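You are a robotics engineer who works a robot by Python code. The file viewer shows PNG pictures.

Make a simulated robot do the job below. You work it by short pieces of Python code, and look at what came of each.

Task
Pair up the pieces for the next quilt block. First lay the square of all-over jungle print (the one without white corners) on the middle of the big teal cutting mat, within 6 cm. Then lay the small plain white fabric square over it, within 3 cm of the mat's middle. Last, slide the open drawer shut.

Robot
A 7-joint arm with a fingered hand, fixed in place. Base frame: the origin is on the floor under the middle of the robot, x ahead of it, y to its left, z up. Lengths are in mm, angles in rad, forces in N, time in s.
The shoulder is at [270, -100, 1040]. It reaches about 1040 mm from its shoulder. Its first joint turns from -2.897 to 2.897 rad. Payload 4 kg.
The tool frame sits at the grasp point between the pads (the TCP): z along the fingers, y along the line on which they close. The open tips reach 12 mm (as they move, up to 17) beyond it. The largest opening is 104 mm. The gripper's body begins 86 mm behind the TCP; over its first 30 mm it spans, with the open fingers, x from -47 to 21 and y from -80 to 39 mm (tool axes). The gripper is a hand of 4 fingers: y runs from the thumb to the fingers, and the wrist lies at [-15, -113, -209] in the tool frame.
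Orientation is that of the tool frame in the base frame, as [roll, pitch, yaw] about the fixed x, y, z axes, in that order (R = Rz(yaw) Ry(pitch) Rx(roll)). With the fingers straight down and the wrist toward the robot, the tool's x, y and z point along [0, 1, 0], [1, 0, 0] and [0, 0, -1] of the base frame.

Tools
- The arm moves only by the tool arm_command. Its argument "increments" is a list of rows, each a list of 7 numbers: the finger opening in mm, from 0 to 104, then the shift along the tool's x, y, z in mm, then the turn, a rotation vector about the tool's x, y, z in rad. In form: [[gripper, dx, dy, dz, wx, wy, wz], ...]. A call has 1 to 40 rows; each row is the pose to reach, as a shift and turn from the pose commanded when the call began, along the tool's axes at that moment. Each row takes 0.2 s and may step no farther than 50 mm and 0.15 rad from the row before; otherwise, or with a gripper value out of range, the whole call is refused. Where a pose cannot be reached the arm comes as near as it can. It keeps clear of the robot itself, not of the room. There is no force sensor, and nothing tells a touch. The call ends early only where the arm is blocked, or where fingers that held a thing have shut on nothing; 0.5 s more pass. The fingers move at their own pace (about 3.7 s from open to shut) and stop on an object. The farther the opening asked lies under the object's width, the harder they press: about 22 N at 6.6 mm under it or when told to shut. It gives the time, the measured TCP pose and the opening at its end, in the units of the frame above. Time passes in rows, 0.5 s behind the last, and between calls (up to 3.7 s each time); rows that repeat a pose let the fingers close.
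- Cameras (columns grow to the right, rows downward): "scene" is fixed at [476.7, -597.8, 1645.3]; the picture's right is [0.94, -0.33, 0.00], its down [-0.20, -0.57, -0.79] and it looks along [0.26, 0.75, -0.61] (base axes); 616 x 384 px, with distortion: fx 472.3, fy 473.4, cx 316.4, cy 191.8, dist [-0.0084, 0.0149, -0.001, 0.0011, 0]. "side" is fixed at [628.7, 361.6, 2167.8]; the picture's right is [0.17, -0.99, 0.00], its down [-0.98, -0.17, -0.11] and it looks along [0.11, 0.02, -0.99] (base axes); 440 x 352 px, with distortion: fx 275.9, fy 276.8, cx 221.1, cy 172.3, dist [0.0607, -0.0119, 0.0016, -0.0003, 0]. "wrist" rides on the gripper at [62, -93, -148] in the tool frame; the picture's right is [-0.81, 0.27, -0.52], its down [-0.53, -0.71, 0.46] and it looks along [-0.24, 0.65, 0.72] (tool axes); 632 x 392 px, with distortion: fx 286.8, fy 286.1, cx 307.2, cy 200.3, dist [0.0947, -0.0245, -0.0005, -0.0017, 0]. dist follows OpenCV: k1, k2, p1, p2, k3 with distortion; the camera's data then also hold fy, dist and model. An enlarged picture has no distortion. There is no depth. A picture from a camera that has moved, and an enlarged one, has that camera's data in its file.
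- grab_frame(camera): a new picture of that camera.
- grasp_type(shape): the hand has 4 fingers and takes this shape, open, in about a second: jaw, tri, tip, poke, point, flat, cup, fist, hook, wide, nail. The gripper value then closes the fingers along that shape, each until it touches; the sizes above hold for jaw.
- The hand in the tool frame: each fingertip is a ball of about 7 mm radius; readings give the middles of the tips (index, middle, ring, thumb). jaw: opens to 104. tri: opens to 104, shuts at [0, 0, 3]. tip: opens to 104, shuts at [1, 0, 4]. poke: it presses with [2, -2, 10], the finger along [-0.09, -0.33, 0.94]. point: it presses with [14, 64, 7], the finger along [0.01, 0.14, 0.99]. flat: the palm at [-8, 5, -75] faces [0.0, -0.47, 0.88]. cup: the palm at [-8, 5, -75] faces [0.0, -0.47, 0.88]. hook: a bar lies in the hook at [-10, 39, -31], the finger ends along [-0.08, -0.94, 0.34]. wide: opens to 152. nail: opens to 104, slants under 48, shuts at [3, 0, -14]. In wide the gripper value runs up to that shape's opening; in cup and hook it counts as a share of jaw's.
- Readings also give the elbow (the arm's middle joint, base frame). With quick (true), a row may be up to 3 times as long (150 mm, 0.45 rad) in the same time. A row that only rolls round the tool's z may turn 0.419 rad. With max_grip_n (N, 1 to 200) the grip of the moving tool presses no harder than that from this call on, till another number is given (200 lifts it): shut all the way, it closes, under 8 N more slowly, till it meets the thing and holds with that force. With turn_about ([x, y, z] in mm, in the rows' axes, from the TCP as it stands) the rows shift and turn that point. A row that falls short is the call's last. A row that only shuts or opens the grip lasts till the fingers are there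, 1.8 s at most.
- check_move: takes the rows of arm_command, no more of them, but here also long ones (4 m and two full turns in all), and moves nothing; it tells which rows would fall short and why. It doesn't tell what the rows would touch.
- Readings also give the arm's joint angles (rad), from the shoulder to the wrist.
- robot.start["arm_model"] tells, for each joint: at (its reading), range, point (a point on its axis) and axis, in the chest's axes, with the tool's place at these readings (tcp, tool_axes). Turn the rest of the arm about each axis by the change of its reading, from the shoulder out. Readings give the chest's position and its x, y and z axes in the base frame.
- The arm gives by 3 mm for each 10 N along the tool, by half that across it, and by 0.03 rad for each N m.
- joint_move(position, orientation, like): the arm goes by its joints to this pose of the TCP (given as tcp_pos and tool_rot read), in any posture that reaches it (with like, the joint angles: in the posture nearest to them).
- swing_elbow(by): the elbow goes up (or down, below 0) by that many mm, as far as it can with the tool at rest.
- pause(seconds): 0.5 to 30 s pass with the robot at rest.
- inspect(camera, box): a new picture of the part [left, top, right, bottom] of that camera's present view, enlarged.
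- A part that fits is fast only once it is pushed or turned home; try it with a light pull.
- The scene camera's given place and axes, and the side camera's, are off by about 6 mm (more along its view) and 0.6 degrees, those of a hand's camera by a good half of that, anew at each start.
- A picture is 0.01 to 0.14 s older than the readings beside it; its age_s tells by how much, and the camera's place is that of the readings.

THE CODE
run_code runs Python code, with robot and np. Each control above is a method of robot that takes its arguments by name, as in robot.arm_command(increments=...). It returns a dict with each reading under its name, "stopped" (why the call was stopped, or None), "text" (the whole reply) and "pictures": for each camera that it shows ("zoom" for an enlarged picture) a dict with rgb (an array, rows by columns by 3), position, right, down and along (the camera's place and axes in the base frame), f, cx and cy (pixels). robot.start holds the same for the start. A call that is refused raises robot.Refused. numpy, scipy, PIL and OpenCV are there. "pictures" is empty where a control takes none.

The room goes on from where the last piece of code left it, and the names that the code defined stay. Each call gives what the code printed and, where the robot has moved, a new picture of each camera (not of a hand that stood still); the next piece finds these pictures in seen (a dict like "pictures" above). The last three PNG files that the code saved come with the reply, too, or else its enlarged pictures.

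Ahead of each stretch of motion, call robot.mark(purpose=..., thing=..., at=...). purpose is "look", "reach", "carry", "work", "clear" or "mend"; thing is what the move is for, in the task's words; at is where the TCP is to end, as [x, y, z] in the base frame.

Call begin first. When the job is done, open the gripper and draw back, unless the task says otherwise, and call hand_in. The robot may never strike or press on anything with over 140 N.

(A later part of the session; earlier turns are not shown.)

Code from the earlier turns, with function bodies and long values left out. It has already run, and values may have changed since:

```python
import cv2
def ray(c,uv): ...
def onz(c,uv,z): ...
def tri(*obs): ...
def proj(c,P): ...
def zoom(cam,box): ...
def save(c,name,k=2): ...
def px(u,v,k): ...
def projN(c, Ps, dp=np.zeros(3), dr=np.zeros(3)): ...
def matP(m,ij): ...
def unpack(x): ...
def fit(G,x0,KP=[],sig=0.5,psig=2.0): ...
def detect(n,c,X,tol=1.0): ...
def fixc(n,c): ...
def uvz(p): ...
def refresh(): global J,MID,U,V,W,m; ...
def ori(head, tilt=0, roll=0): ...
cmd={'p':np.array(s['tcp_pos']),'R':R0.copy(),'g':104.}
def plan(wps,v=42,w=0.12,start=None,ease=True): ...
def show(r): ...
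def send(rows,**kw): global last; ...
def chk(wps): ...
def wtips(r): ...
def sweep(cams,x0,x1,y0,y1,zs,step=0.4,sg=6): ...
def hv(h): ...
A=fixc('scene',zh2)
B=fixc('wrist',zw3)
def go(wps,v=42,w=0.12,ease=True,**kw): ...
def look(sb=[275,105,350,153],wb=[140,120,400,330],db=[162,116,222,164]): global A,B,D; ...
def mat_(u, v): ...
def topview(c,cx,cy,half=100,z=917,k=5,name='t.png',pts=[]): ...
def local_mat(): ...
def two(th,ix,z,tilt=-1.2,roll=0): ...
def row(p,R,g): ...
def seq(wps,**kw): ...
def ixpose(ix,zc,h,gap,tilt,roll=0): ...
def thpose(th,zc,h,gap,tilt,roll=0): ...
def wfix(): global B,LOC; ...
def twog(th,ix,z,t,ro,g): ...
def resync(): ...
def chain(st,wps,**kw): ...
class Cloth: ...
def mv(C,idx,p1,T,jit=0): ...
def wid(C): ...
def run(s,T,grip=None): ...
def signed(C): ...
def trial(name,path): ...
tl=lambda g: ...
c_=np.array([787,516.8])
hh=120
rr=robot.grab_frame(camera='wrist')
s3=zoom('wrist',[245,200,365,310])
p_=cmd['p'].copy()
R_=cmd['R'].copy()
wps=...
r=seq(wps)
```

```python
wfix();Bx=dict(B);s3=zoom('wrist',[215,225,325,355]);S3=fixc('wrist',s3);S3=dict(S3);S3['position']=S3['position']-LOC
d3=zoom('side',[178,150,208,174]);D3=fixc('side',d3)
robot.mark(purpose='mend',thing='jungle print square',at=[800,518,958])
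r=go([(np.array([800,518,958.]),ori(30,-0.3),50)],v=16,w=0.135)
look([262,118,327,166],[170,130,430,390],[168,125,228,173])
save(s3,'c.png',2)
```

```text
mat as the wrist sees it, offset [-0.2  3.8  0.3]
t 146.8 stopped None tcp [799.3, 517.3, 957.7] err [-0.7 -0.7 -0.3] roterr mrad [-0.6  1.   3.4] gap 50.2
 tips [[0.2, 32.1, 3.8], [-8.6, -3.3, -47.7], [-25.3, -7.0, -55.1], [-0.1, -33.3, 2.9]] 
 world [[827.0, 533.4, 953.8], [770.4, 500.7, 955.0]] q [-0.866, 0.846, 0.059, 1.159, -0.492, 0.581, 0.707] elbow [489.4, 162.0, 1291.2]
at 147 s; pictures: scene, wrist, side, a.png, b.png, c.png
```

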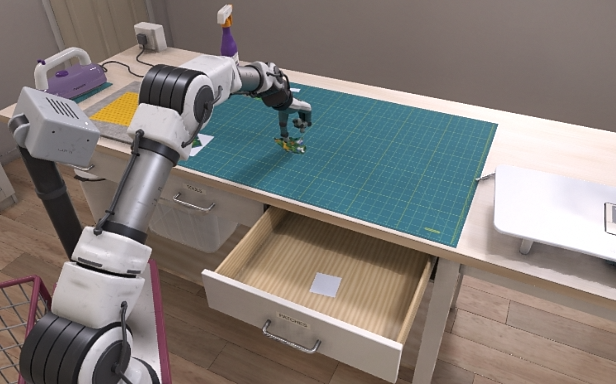

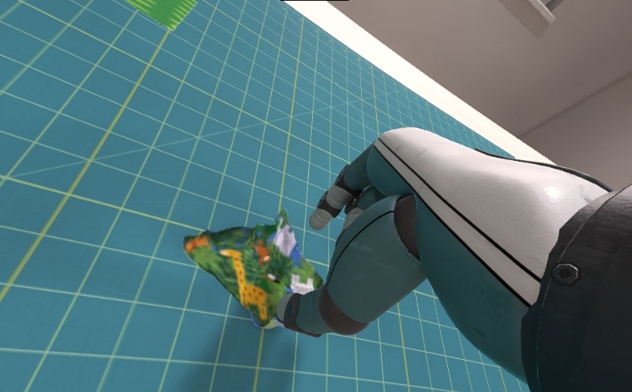

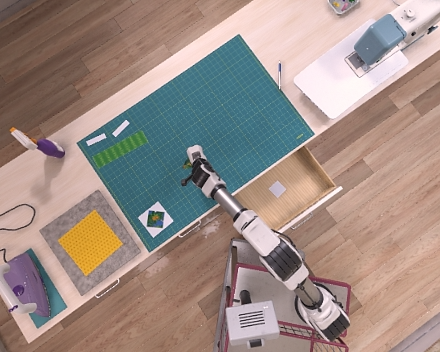

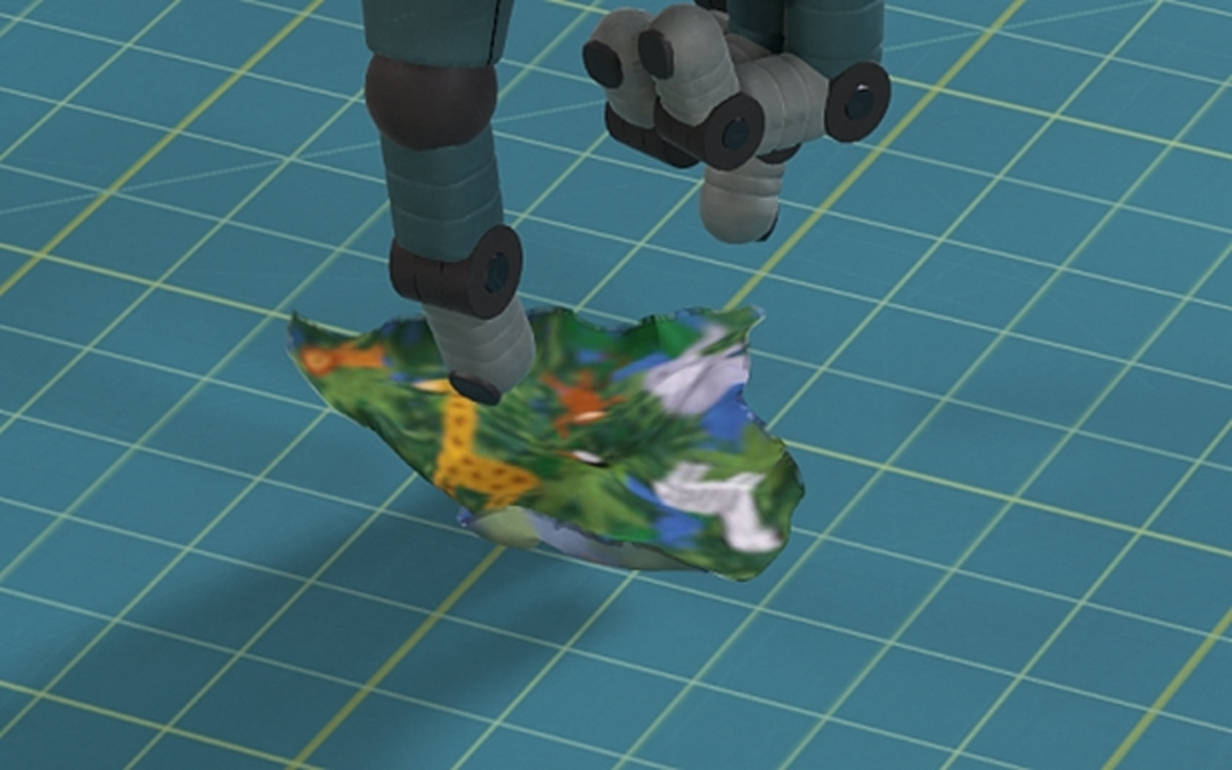

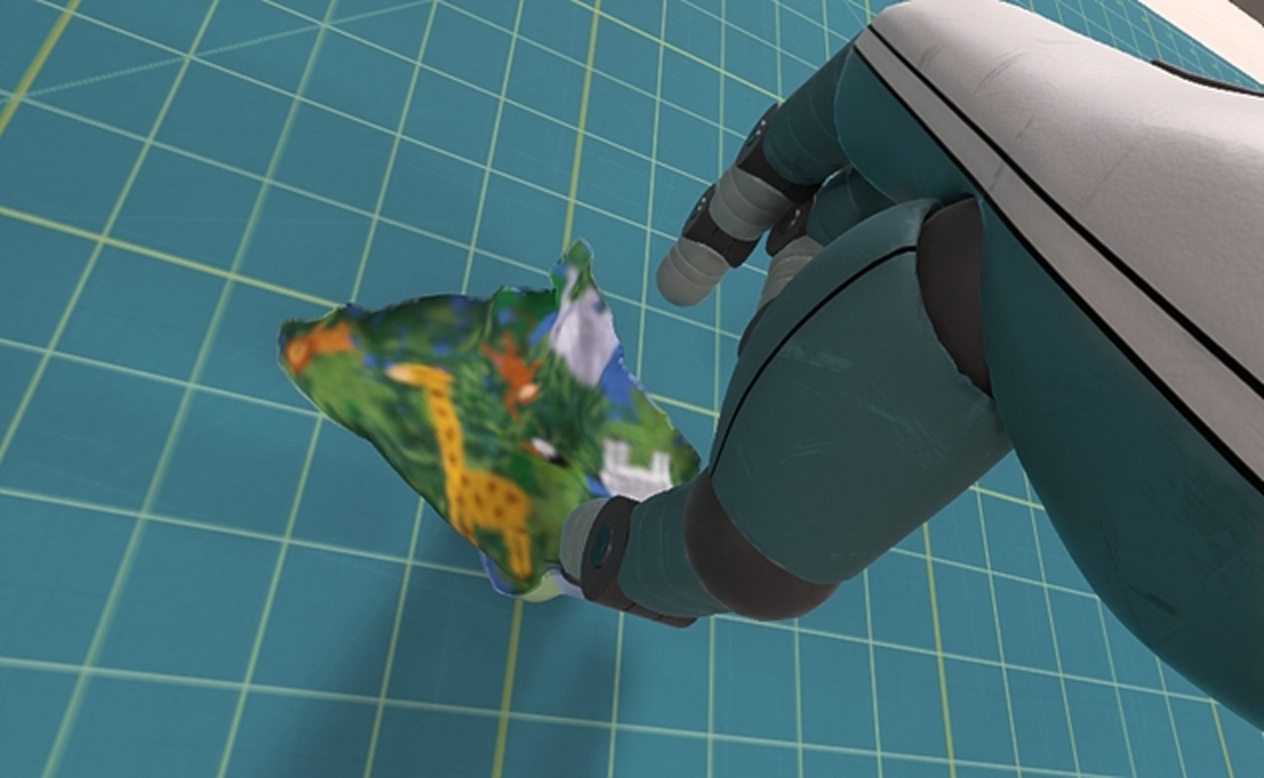

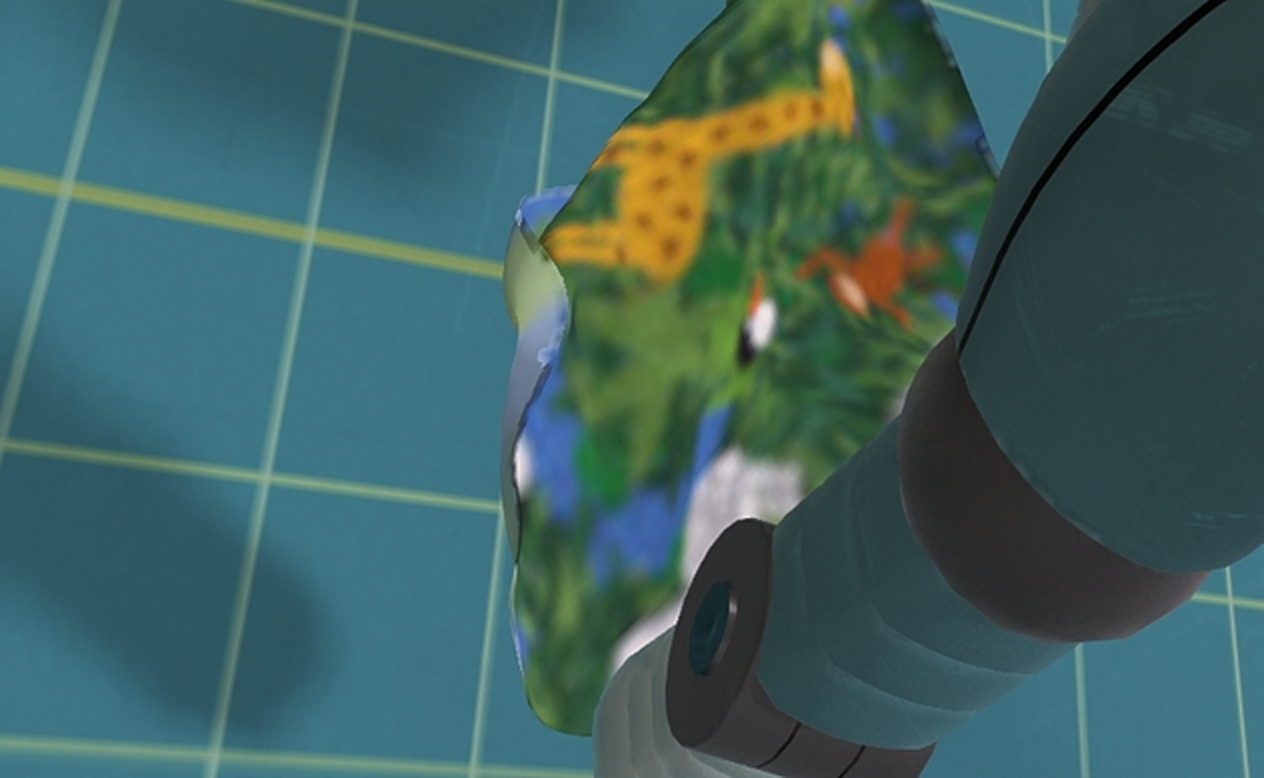

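```python
wfix()
s1=zoom('scene',[271,133,310,158]);S1=fixc('scene',s1);save(s1,'a.png',2)
for nm,pa,pb in [('j2',(763,310),(582,240)),('toucan',(585,457),(545,450)),('monkeyface',(590,417),(528,393)),('ridge',(565,310),(500,288)),('lion',(316,360),(298,354)),('girhead',(465,385),(440,378)),('girbody',(480,475),(490,500)),('blue',(462,520),(495,588)),('zebleg',(690,467),(615,442))]:
    print(nm,tri((A,px(*pa,2)),(B,px(*pb,2))))
ol=[(293,314),(350,337),(420,320),(565,310),(610,327),(700,310),(763,310),(745,385),(803,480),(785,545),(750,580),(640,570),(520,547),(462,520),(435,480),(370,428),(320,395),(290,350)]
Q=np.array([onz(A,px(*q_,2),920)[:2] for q_ in ol]);M_=cv2.moments(Q.astype(np.float32));print(M_['m00']/112**2,M_['m10']/M_['m00'],M_['m01']/M_['m00'])
topview(B,790,515,75,919,6,'t.png',[wtips(r)[0],wtips(r)[3]])
topview(Bx,790,515,75,919,6,'t2.png',[wtips(r)[0],wtips(r)[3]])
```

```text
mat as the wrist sees it, offset [ 1.5  0.2 -1.3]
j2 (array([841.2, 558.6, 914.7]), [0.3, 0.3])
toucan (array([794. , 517.8, 917.4]), [0.1, 0.1])
monkeyface (array([799. , 531.3, 916.8]), [0.0, 0.0])
ridge (array([802.7, 555.9, 925.1]), [0.6, 0.6])
lion (array([756.9, 565.4, 918.2]), [0.0, 0.0])
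girhead (array([779.9, 545.1, 919.9]), [0.4, 0.4])
girbody (array([774.3, 516.2, 919.2]), [0.7, 0.7])
blue (array([765.5, 500.9, 920.2]), [0.3, 0.3])
zebleg (array([811.4, 509. , 916.9]), [0.5, 0.5])
0.4664933019199935 794.287058738828 523.8608332895111
at 147 s; pictures: a.png, t.png, t2.png
```

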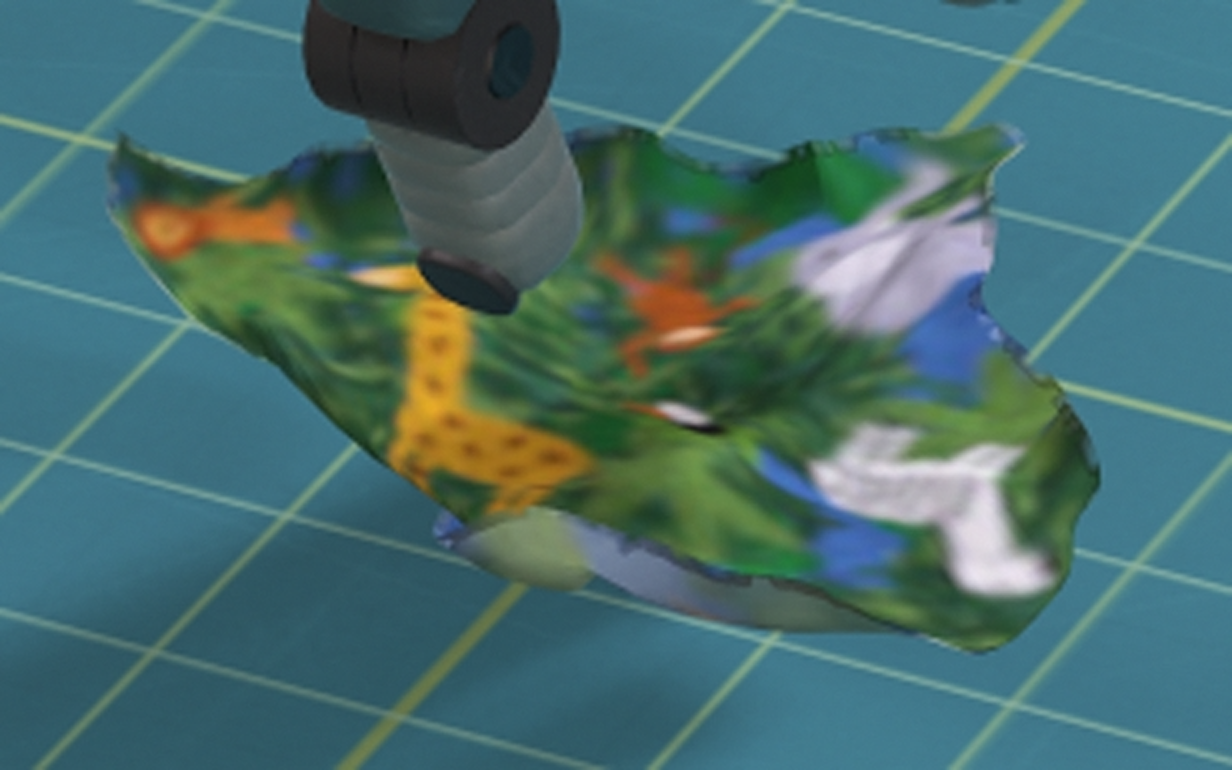

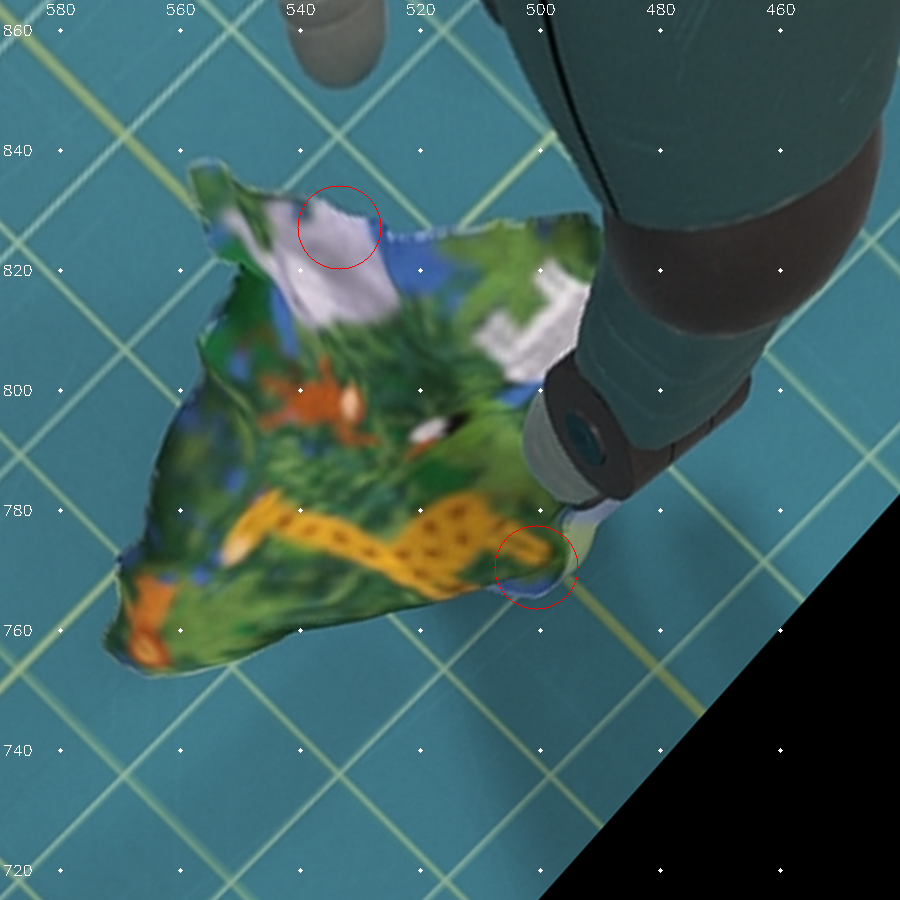

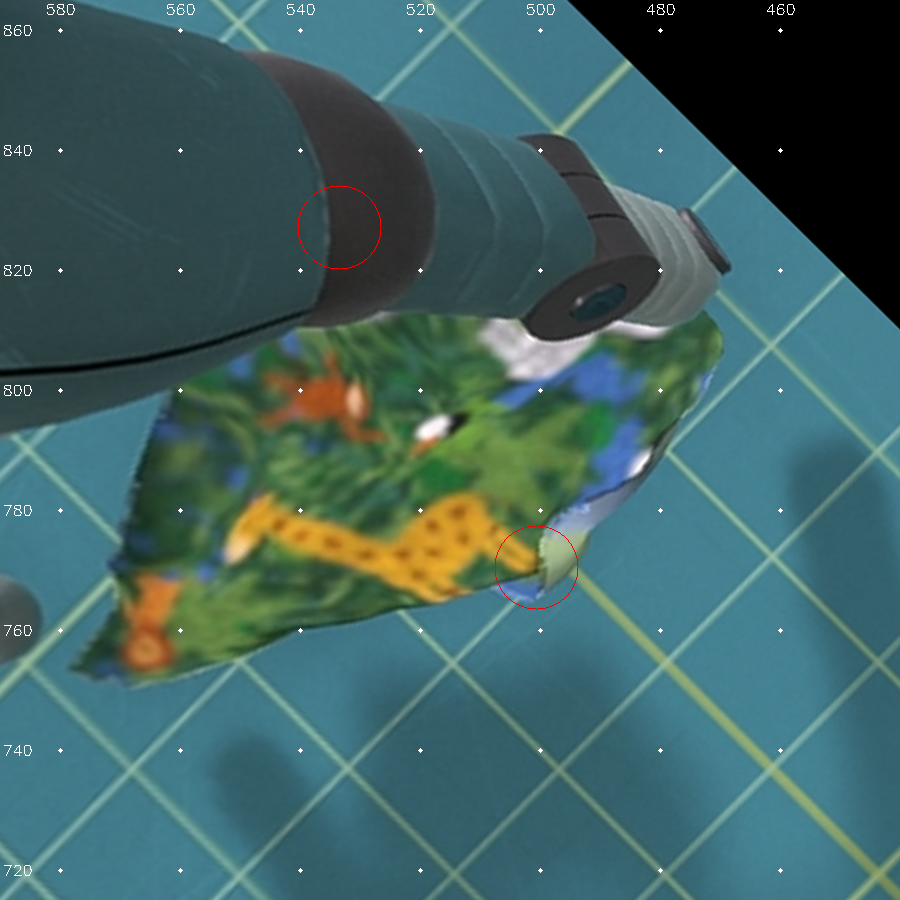

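```python
print(tri((A,px(491,357,2)),(B,px(596,542,2))),tri((A,px(738,203,2)),(B,px(686,276,2))),wtips(r)[[3,0]])
for c,nm in [(A,'a.png'),(B,'b.png')]:
    im=cv2.resize(c['rgb'],None,fx=2,fy=2,interpolation=cv2.INTER_CUBIC)
    for t_ in wtips(r)[[3,0]]:
        uv=projN(c,t_[None])[0];rad=7*c['f']/np.linalg.norm(t_-c['position'])
        cv2.circle(im,(int(uv[0]*2+.5),int(uv[1]*2+.5)),int(rad*2),(255,0,0),1)
    for t_ in [(767.5,499.5,917),(820,537,917)]:
        uv=projN(c,np.array([t_]))[0];cv2.drawMarker(im,(int(uv[0]*2+.5),int(uv[1]*2+.5)),(255,0,255),0,14,2)
    save(im,nm,1)
```

```text
(array([772.6, 500.1, 953.4]), [0.1, 0.1]) (array([829. , 532.8, 954.8]), [0.0, 0.0]) [[770.4 500.7 955. ]
 [827.  533.4 953.8]]
at 147 s; pictures: a.png, b.png
```

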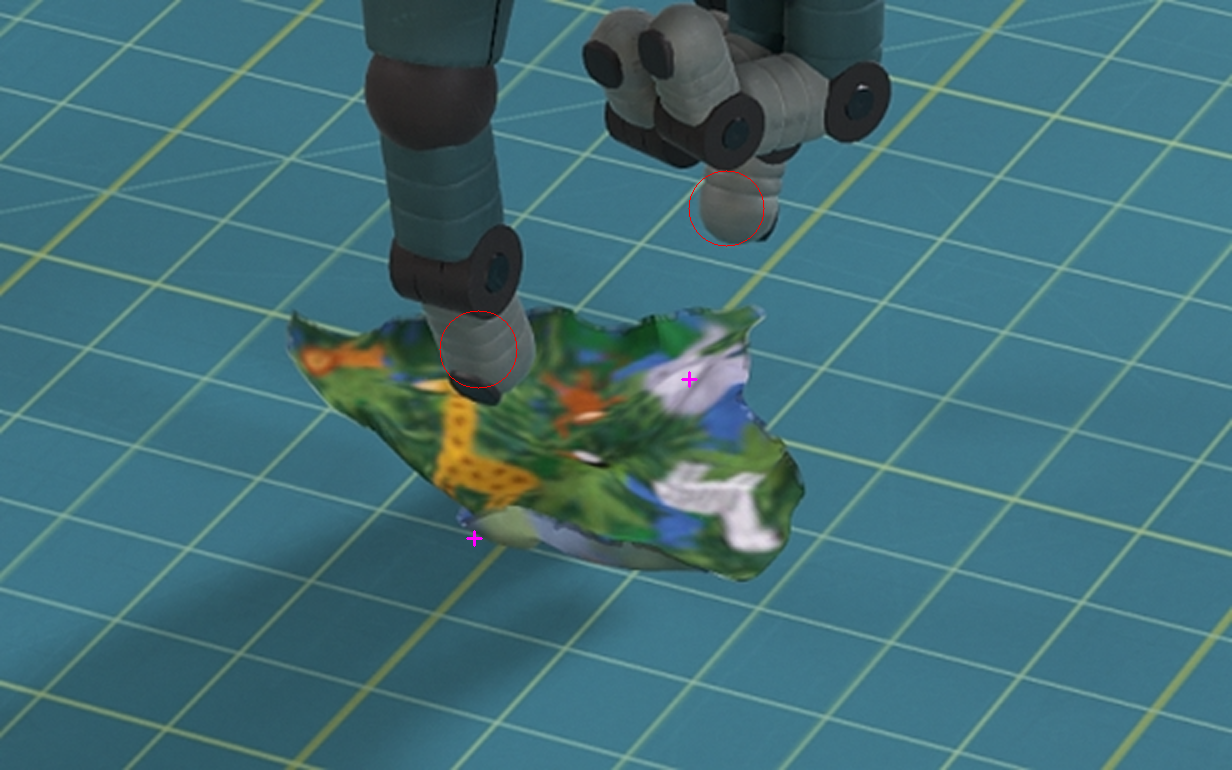

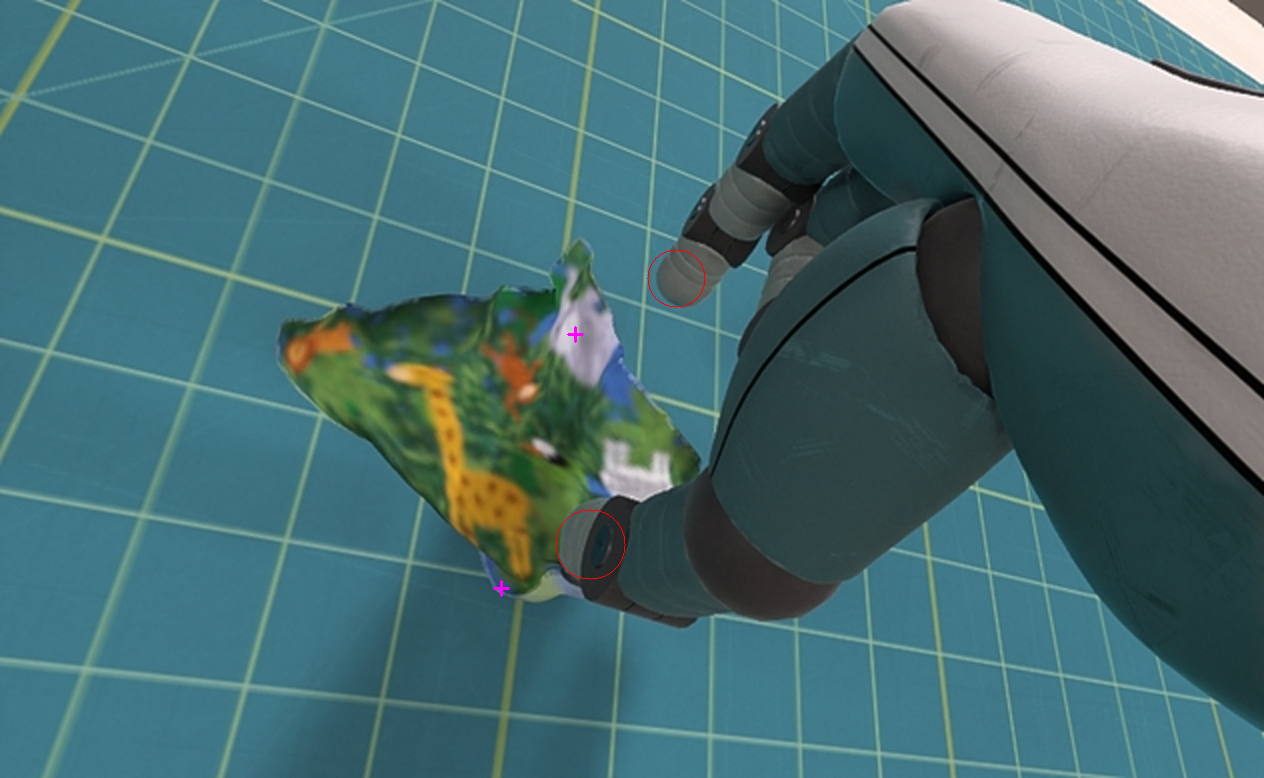

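```python
th=[767.6,502.3];hh=35
wps=[thpose([769.5,501.7],946,32.5,50,-0.1)]+[thpose(th,z_,hh,50,0) for z_ in [937,930,925,921.5]]
for g in np.arange(54,95,5): wps.append(thpose(th,920,hh,float(g),0))
wps+=[thpose(th,922.5,hh,99,0),thpose(th,930,hh,104,0),thpose(th,942,hh,104,0),thpose(th,952,hh,104,0)]
robot.mark(purpose='mend',thing='jungle print square',at=[float(x) for x in wps[-1][0]])
r=seq(wps)
look([266,116,331,164],[170,130,430,390],[168,125,228,173])
```

```text
t 150.8 stopped None tcp [815.9, 536.0, 952.2] err [-0.4 -0.4 -3. ] roterr mrad [-0.6  4.  -0.3] gap 102.0
 tips [[0.1, 57.7, 2.2], [-8.6, -3.3, -47.7], [-25.3, -7.0, -55.1], [0.9, -60.0, 2.2]] 
 world [[863.1, 569.2, 950.0], [766.2, 502.3, 950.0]] q [-0.812, 0.911, 0.141, 1.049, -0.471, 0.597, 0.567] elbow [510.3, 167.0, 1266.8]
at 151 s; pictures: scene, wrist, side, a.png, b.png, c.png
```

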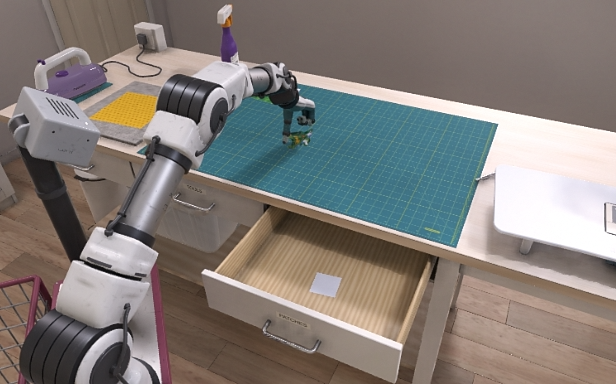

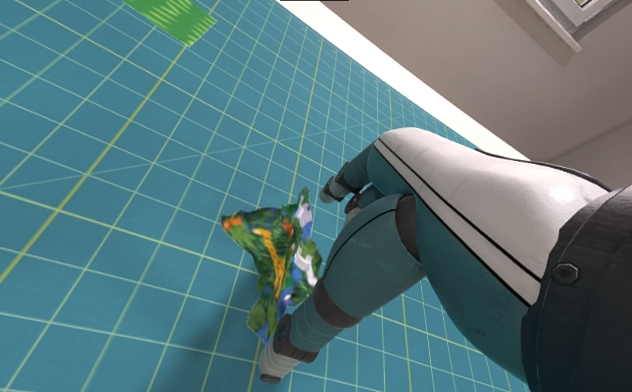

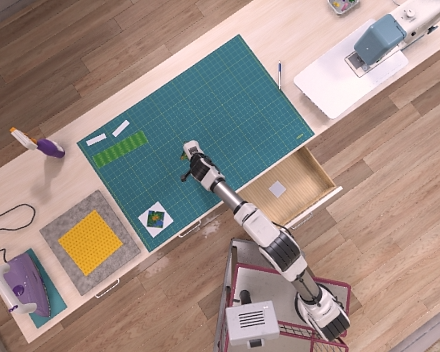

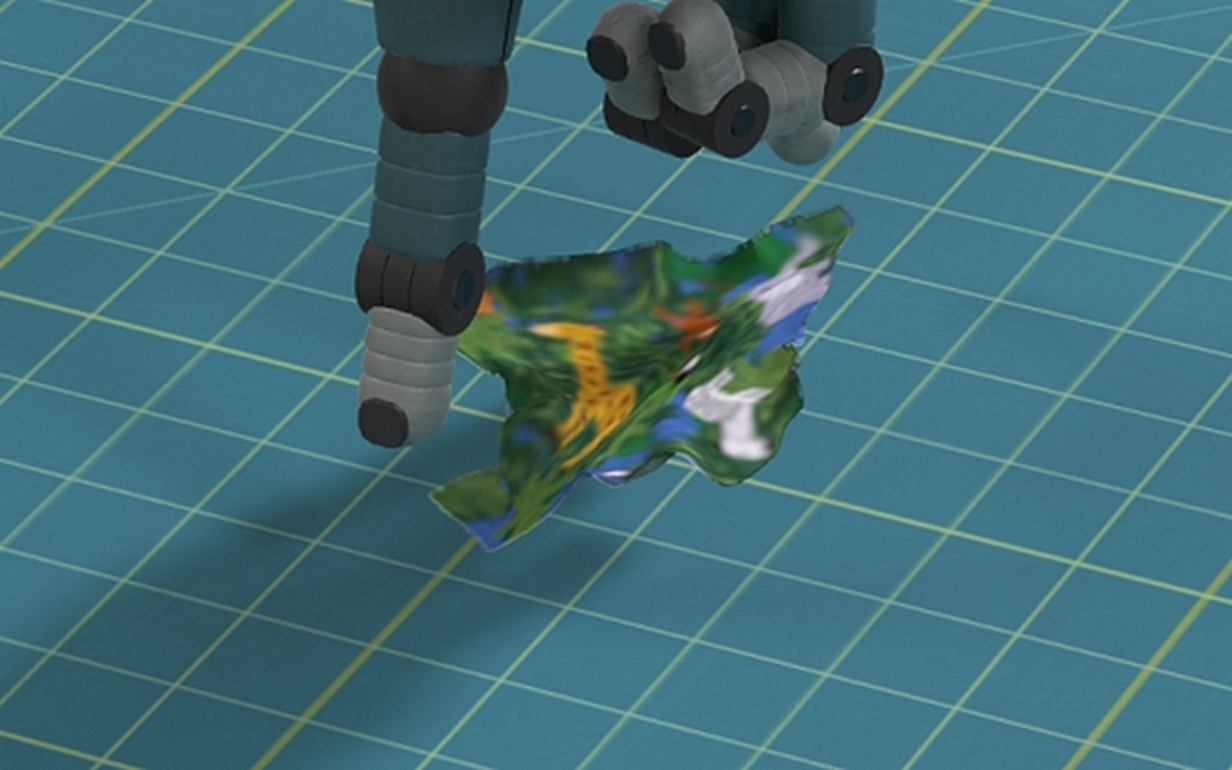

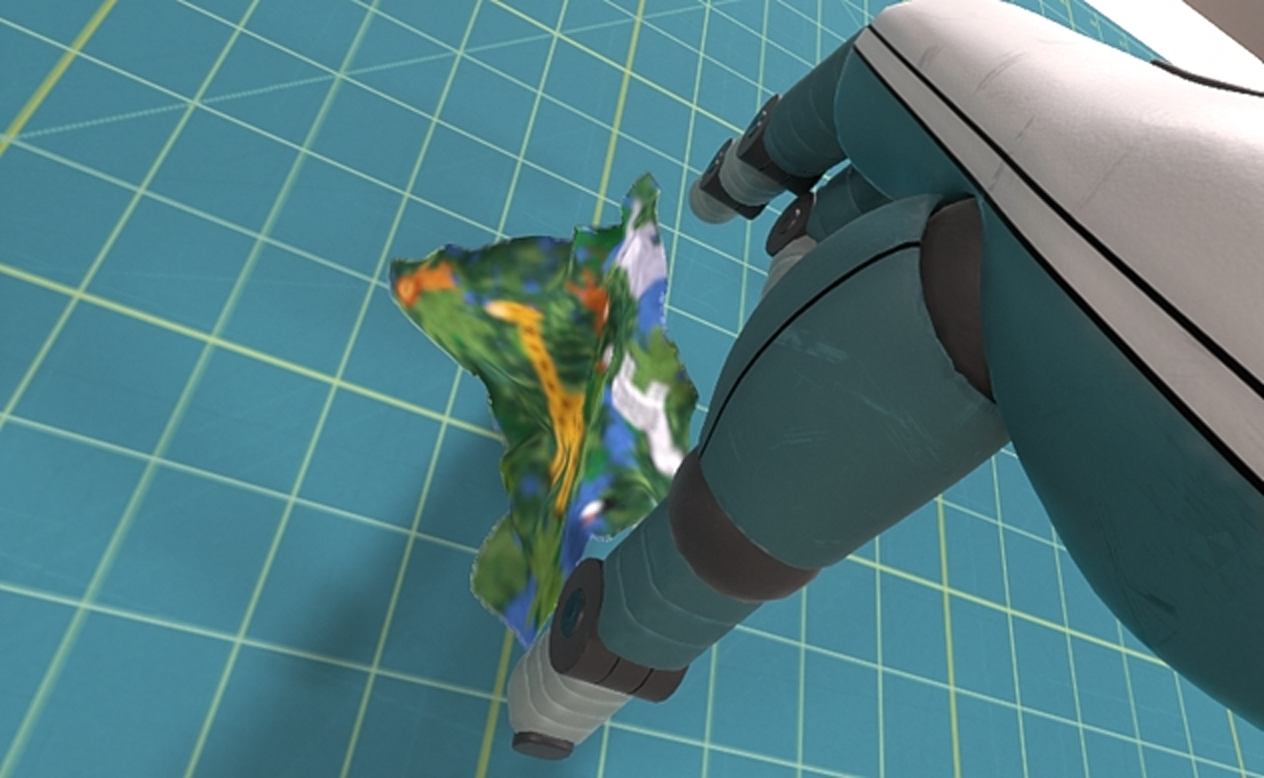

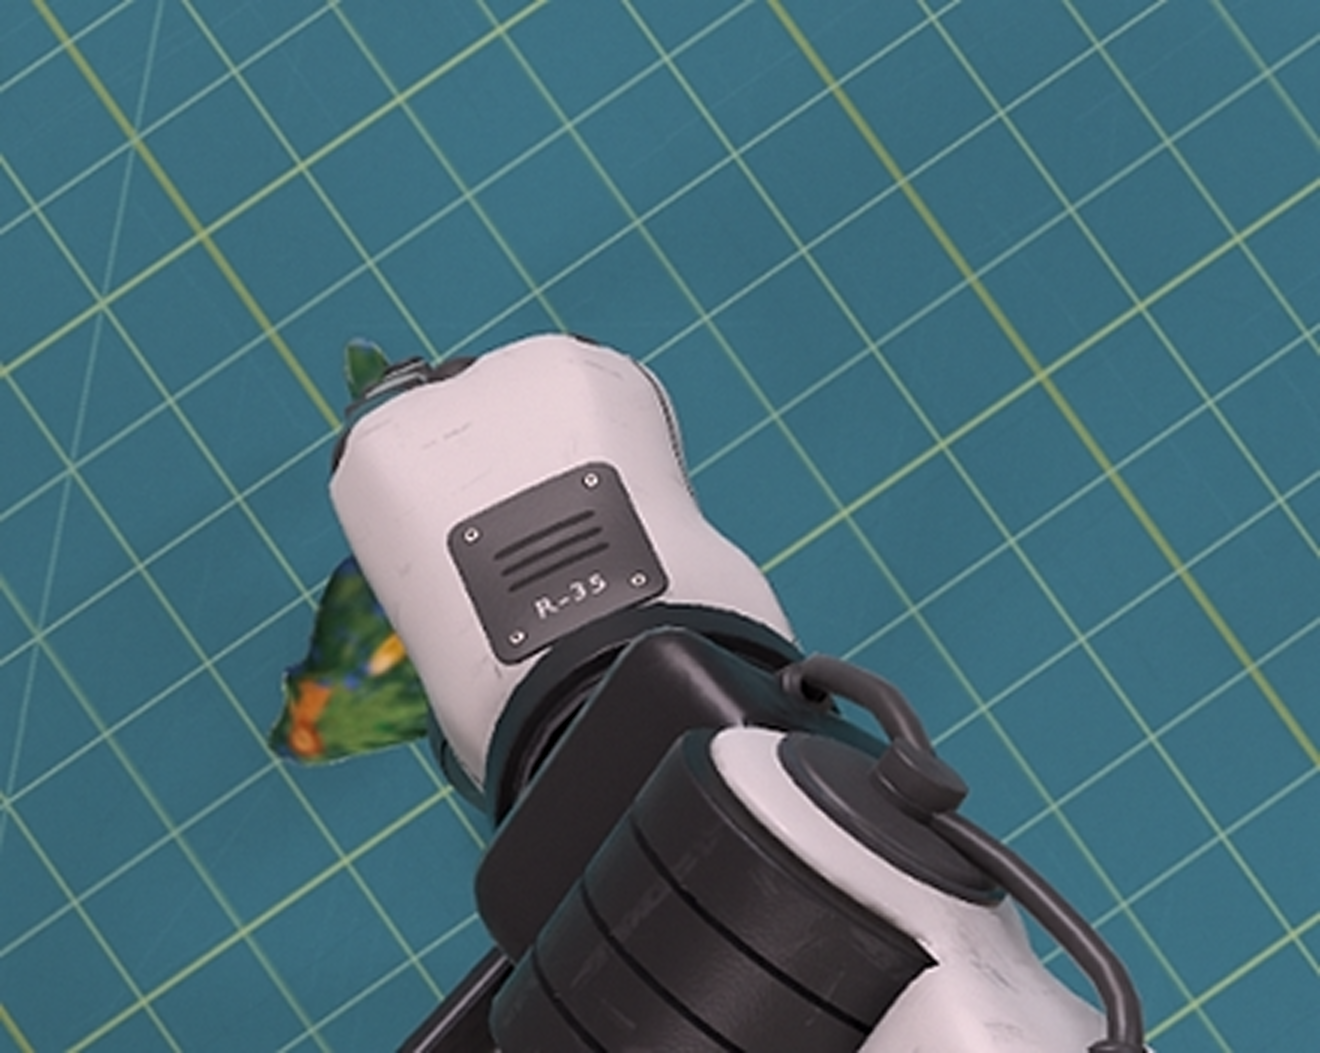

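```python
wfix()
for nm,pa,pb in [('j2',(843,208),(648,175)),('toucan',(690,365),(606,358)),('monkeyface',(706,332),(605,315)),('ridge',(662,243),(577,229)),('girhead',(592,332),(533,318)),('girbody',(602,405),(565,415)),('blue',(490,550),(528,645)),('j4',(430,495),(472,592)),('zebhead',(755,450),(672,465)),('touc2',(612,474),(594,510))]:
    print(nm,tri((A,px(*pa,2)),(B,px(*pb,2))))
ol=[(662,243),(715,260),(780,220),(843,208),(853,225),(800,350),(803,405),(770,465),(728,485),(680,455),(612,485),(580,478),(490,550),(430,495),(498,468),(505,380)]
Q=np.array([onz(A,px(*q_,2),919)[:2] for q_ in ol]+[onz(B,px(*q_,2),919)[:2] for q_ in [(395,300),(390,262),(450,245),(530,237)]]);M_=cv2.moments(Q.astype(np.float32));print(M_['m00']/112**2,M_['m10']/M_['m00'],M_['m01']/M_['m00'],cv2.contourArea(cv2.convexHull(Q.astype(np.float32)))/112**2)
topview(B,820,535,75,919,6,'t.png')
s1=zoom('scene',[277,127,316,152]);S1=fixc('scene',s1);save(s1,'a.png',2)
s2=zoom('wrist',[205,180,345,350]);save(s2,'b.png',2)
```

```text
mat as the wrist sees it, offset [-0.1  1.9 -0.3]
j2 (array([880.2, 588.3, 919.2]), [0.3, 0.3])
toucan (array([835.6, 546.8, 917.7]), [0.3, 0.3])
monkeyface (array([842.1, 556.7, 917.7]), [0.3, 0.3])
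ridge (array([841.5, 578.9, 925.3]), [0.5, 0.5])
girhead (array([822.1, 563.9, 918. ]), [0.2, 0.2])
girbody (array([816.4, 539.3, 917.8]), [0.1, 0.1])
blue (array([783.2, 502.1, 916.1]), [0.0, 0.0])
j4 (array([776.7, 517.7, 919.7]), [0.2, 0.2])
zebhead (array([837.5, 515.5, 917. ]), [0.5, 0.5])
touc2 (array([811.2, 517.2, 917.2]), [0.2, 0.2])
0.41737633802174 826.9375263866738 550.0833899682718 0.5344415352097267
at 151 s; pictures: t.png, a.png, b.png
```

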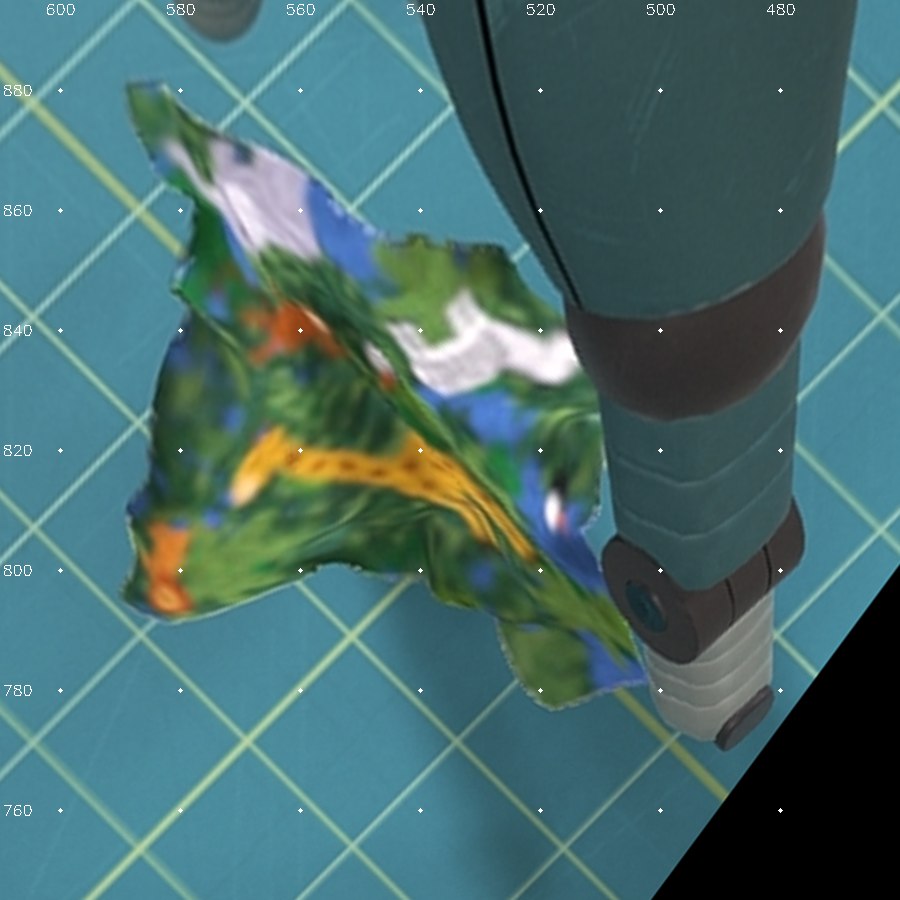

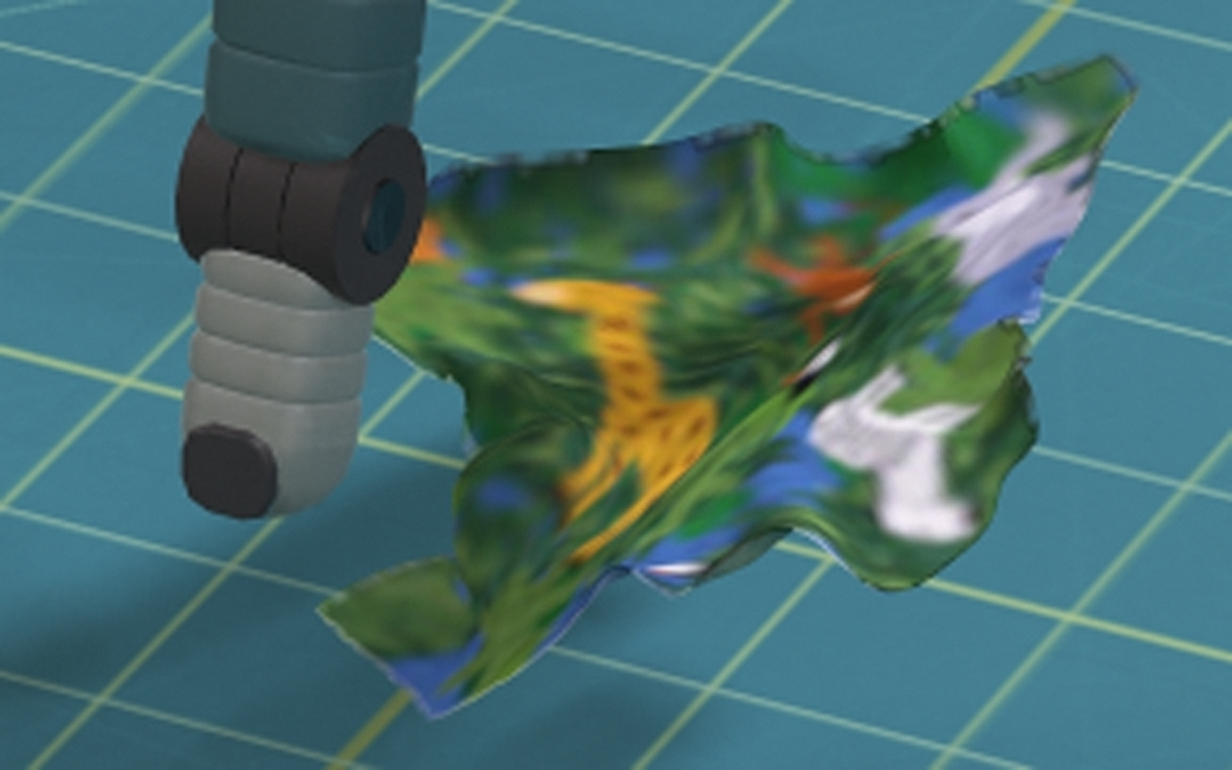

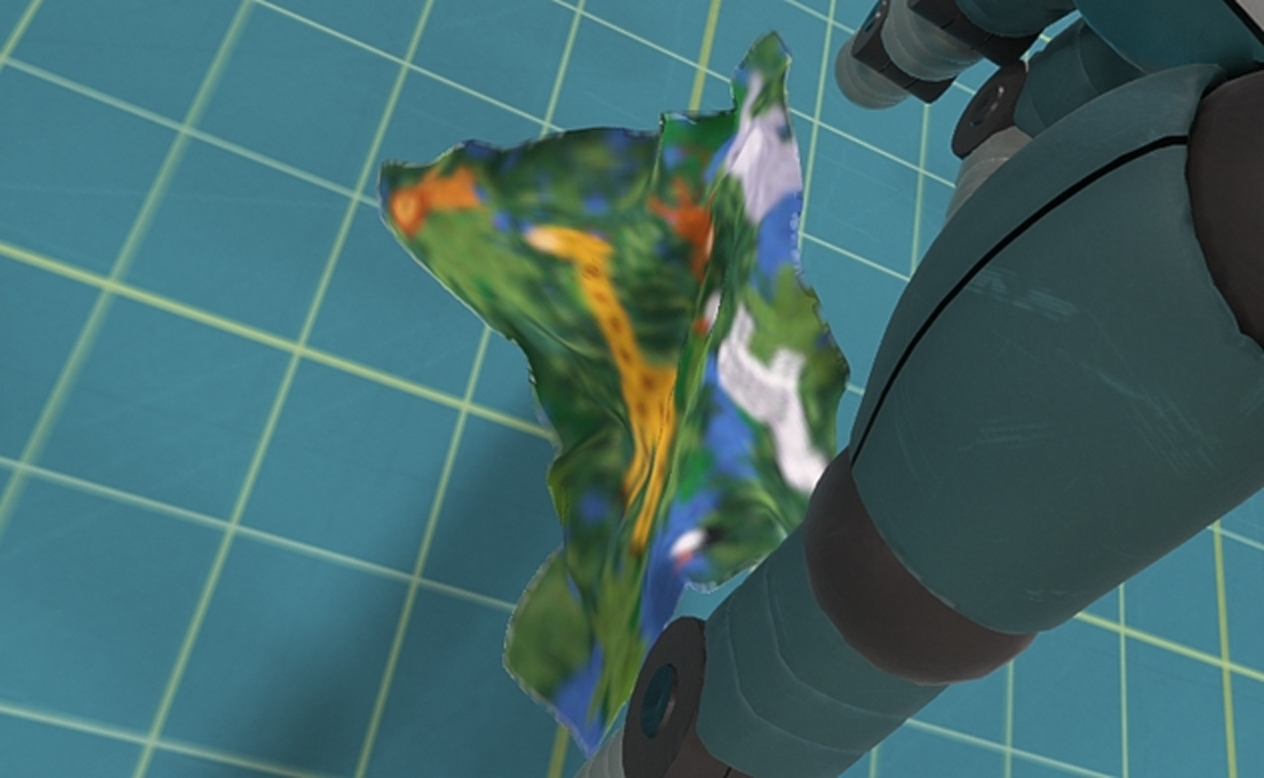

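```python
for hd in [-12,-8,-4,0,5]:
    th=[805,552]
    rws=plan([thpose(th,948,hd,30,-0.8),thpose(th,920,hd,30,-0.8),thpose(th,920,hd,76,0),thpose(th,950,hd,84,0)])
    print(hd,robot.check_move(increments=rws)['text'][:300])
```

```text
-12 would fall short: row 25, 26 (row 25: the arm is stretched; short by 18.0 mm and 0.0 rad; no clear posture reaches the last pose from here; it does with the tool turned by [0.506, -0.105, 0.0] rad about the base axes)
fingertips at the last pose, as now bent (base frame): [[910.0, 530.0, 951.0], [84
-8 would fall short: row 26 (row 26: the arm is stretched; short by 9.0 mm and 0.0 rad; no clear posture reaches the last pose from here; it does with the tool turned by [0.524, -0.07, 0.0] rad about the base axes)
fingertips at the last pose, as now bent (base frame): [[911.0, 537.0, 951.0], [848.0, 5
-4 every row is in reach
fingertips at the last pose, as now bent (base frame): [[912.0, 544.0, 951.0], [849.0, 540.0, 1000.0], [845.0, 524.0, 1008.0], [794.0, 552.0, 951.0]]
0 every row is in reach
fingertips at the last pose, as now bent (base frame): [[912.0, 552.0, 951.0], [850.0, 543.0, 1000.0], [847.0, 527.0, 1008.0], [794.0, 552.0, 951.0]]
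5 every row is in reach
fingertips at the last pose, as now bent (base frame): [[912.0, 561.0, 951.0], [851.0, 547.0, 1000.0], [849.0, 531.0, 1008.0], [794.0, 551.0, 951.0]]
at 151 s; pictures: scene, wrist, side
```

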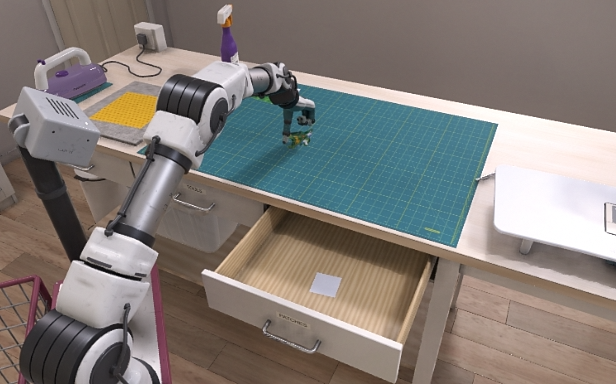

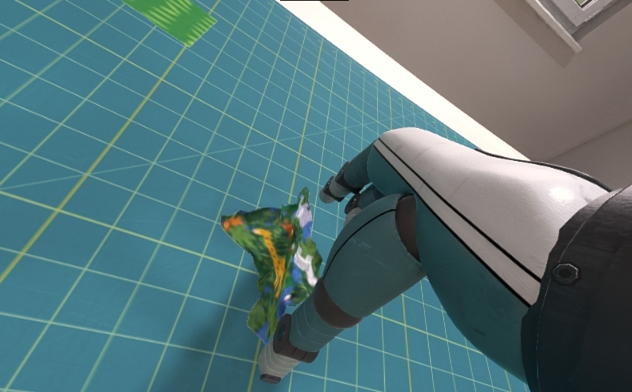

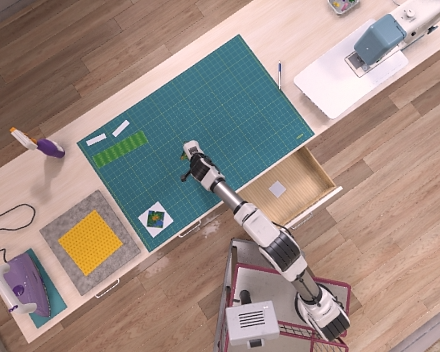

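```python
hh=-4
robot.mark(purpose='mend',thing='jungle print square',at=[826.5,547,944])
r=go([(np.array([826.5,547,944.]),ori(hh,-0.8),30)],v=16,w=0.135)
look([266,116,331,164],[170,130,430,390],[168,125,228,173]);wfix()
def marks(pts):
  for c,nm in [(A,'a.png'),(B,'b.png')]:
    im=cv2.resize(c['rgb'],None,fx=2,fy=2,interpolation=cv2.INTER_CUBIC)
    for t_ in wtips(last)[[3,0]]:
        uv=projN(c,t_[None])[0];rad=7*c['f']/np.linalg.norm(t_-c['position'])
        cv2.circle(im,(int(uv[0]*2+.5),int(uv[1]*2+.5)),int(rad*2),(255,0,0),1)
    for t_ in pts:
        uv=projN(c,np.array([t_]))[0];cv2.drawMarker(im,(int(uv[0]*2+.5),int(uv[1]*2+.5)),(255,0,255),0,14,2)
    save(im,nm,1)
marks([np.r_[t_[:2],918] for t_ in wtips(r)[[3,0]]])
```

```text
t 155.1 stopped None tcp [826.0, 545.7, 943.8] err [-0.5 -1.3 -0.2] roterr mrad [-0.4  2.   2. ] gap 27.7
 tips [[0.1, 20.6, 4.0], [-8.6, -3.3, -47.7], [-25.3, -7.0, -55.1], [0.4, -21.8, 3.2]] 
 world [[846.5, 544.3, 939.5], [804.2, 547.7, 940.9]] q [-1.011, 1.127, -0.161, 0.63, -0.442, 1.084, 1.187] elbow [487.4, 235.8, 1184.5]
mat as the wrist sees it, offset [-1.2  1.2 -1.2]
at 155 s; pictures: scene, wrist, side, c.png, a.png, b.png
```

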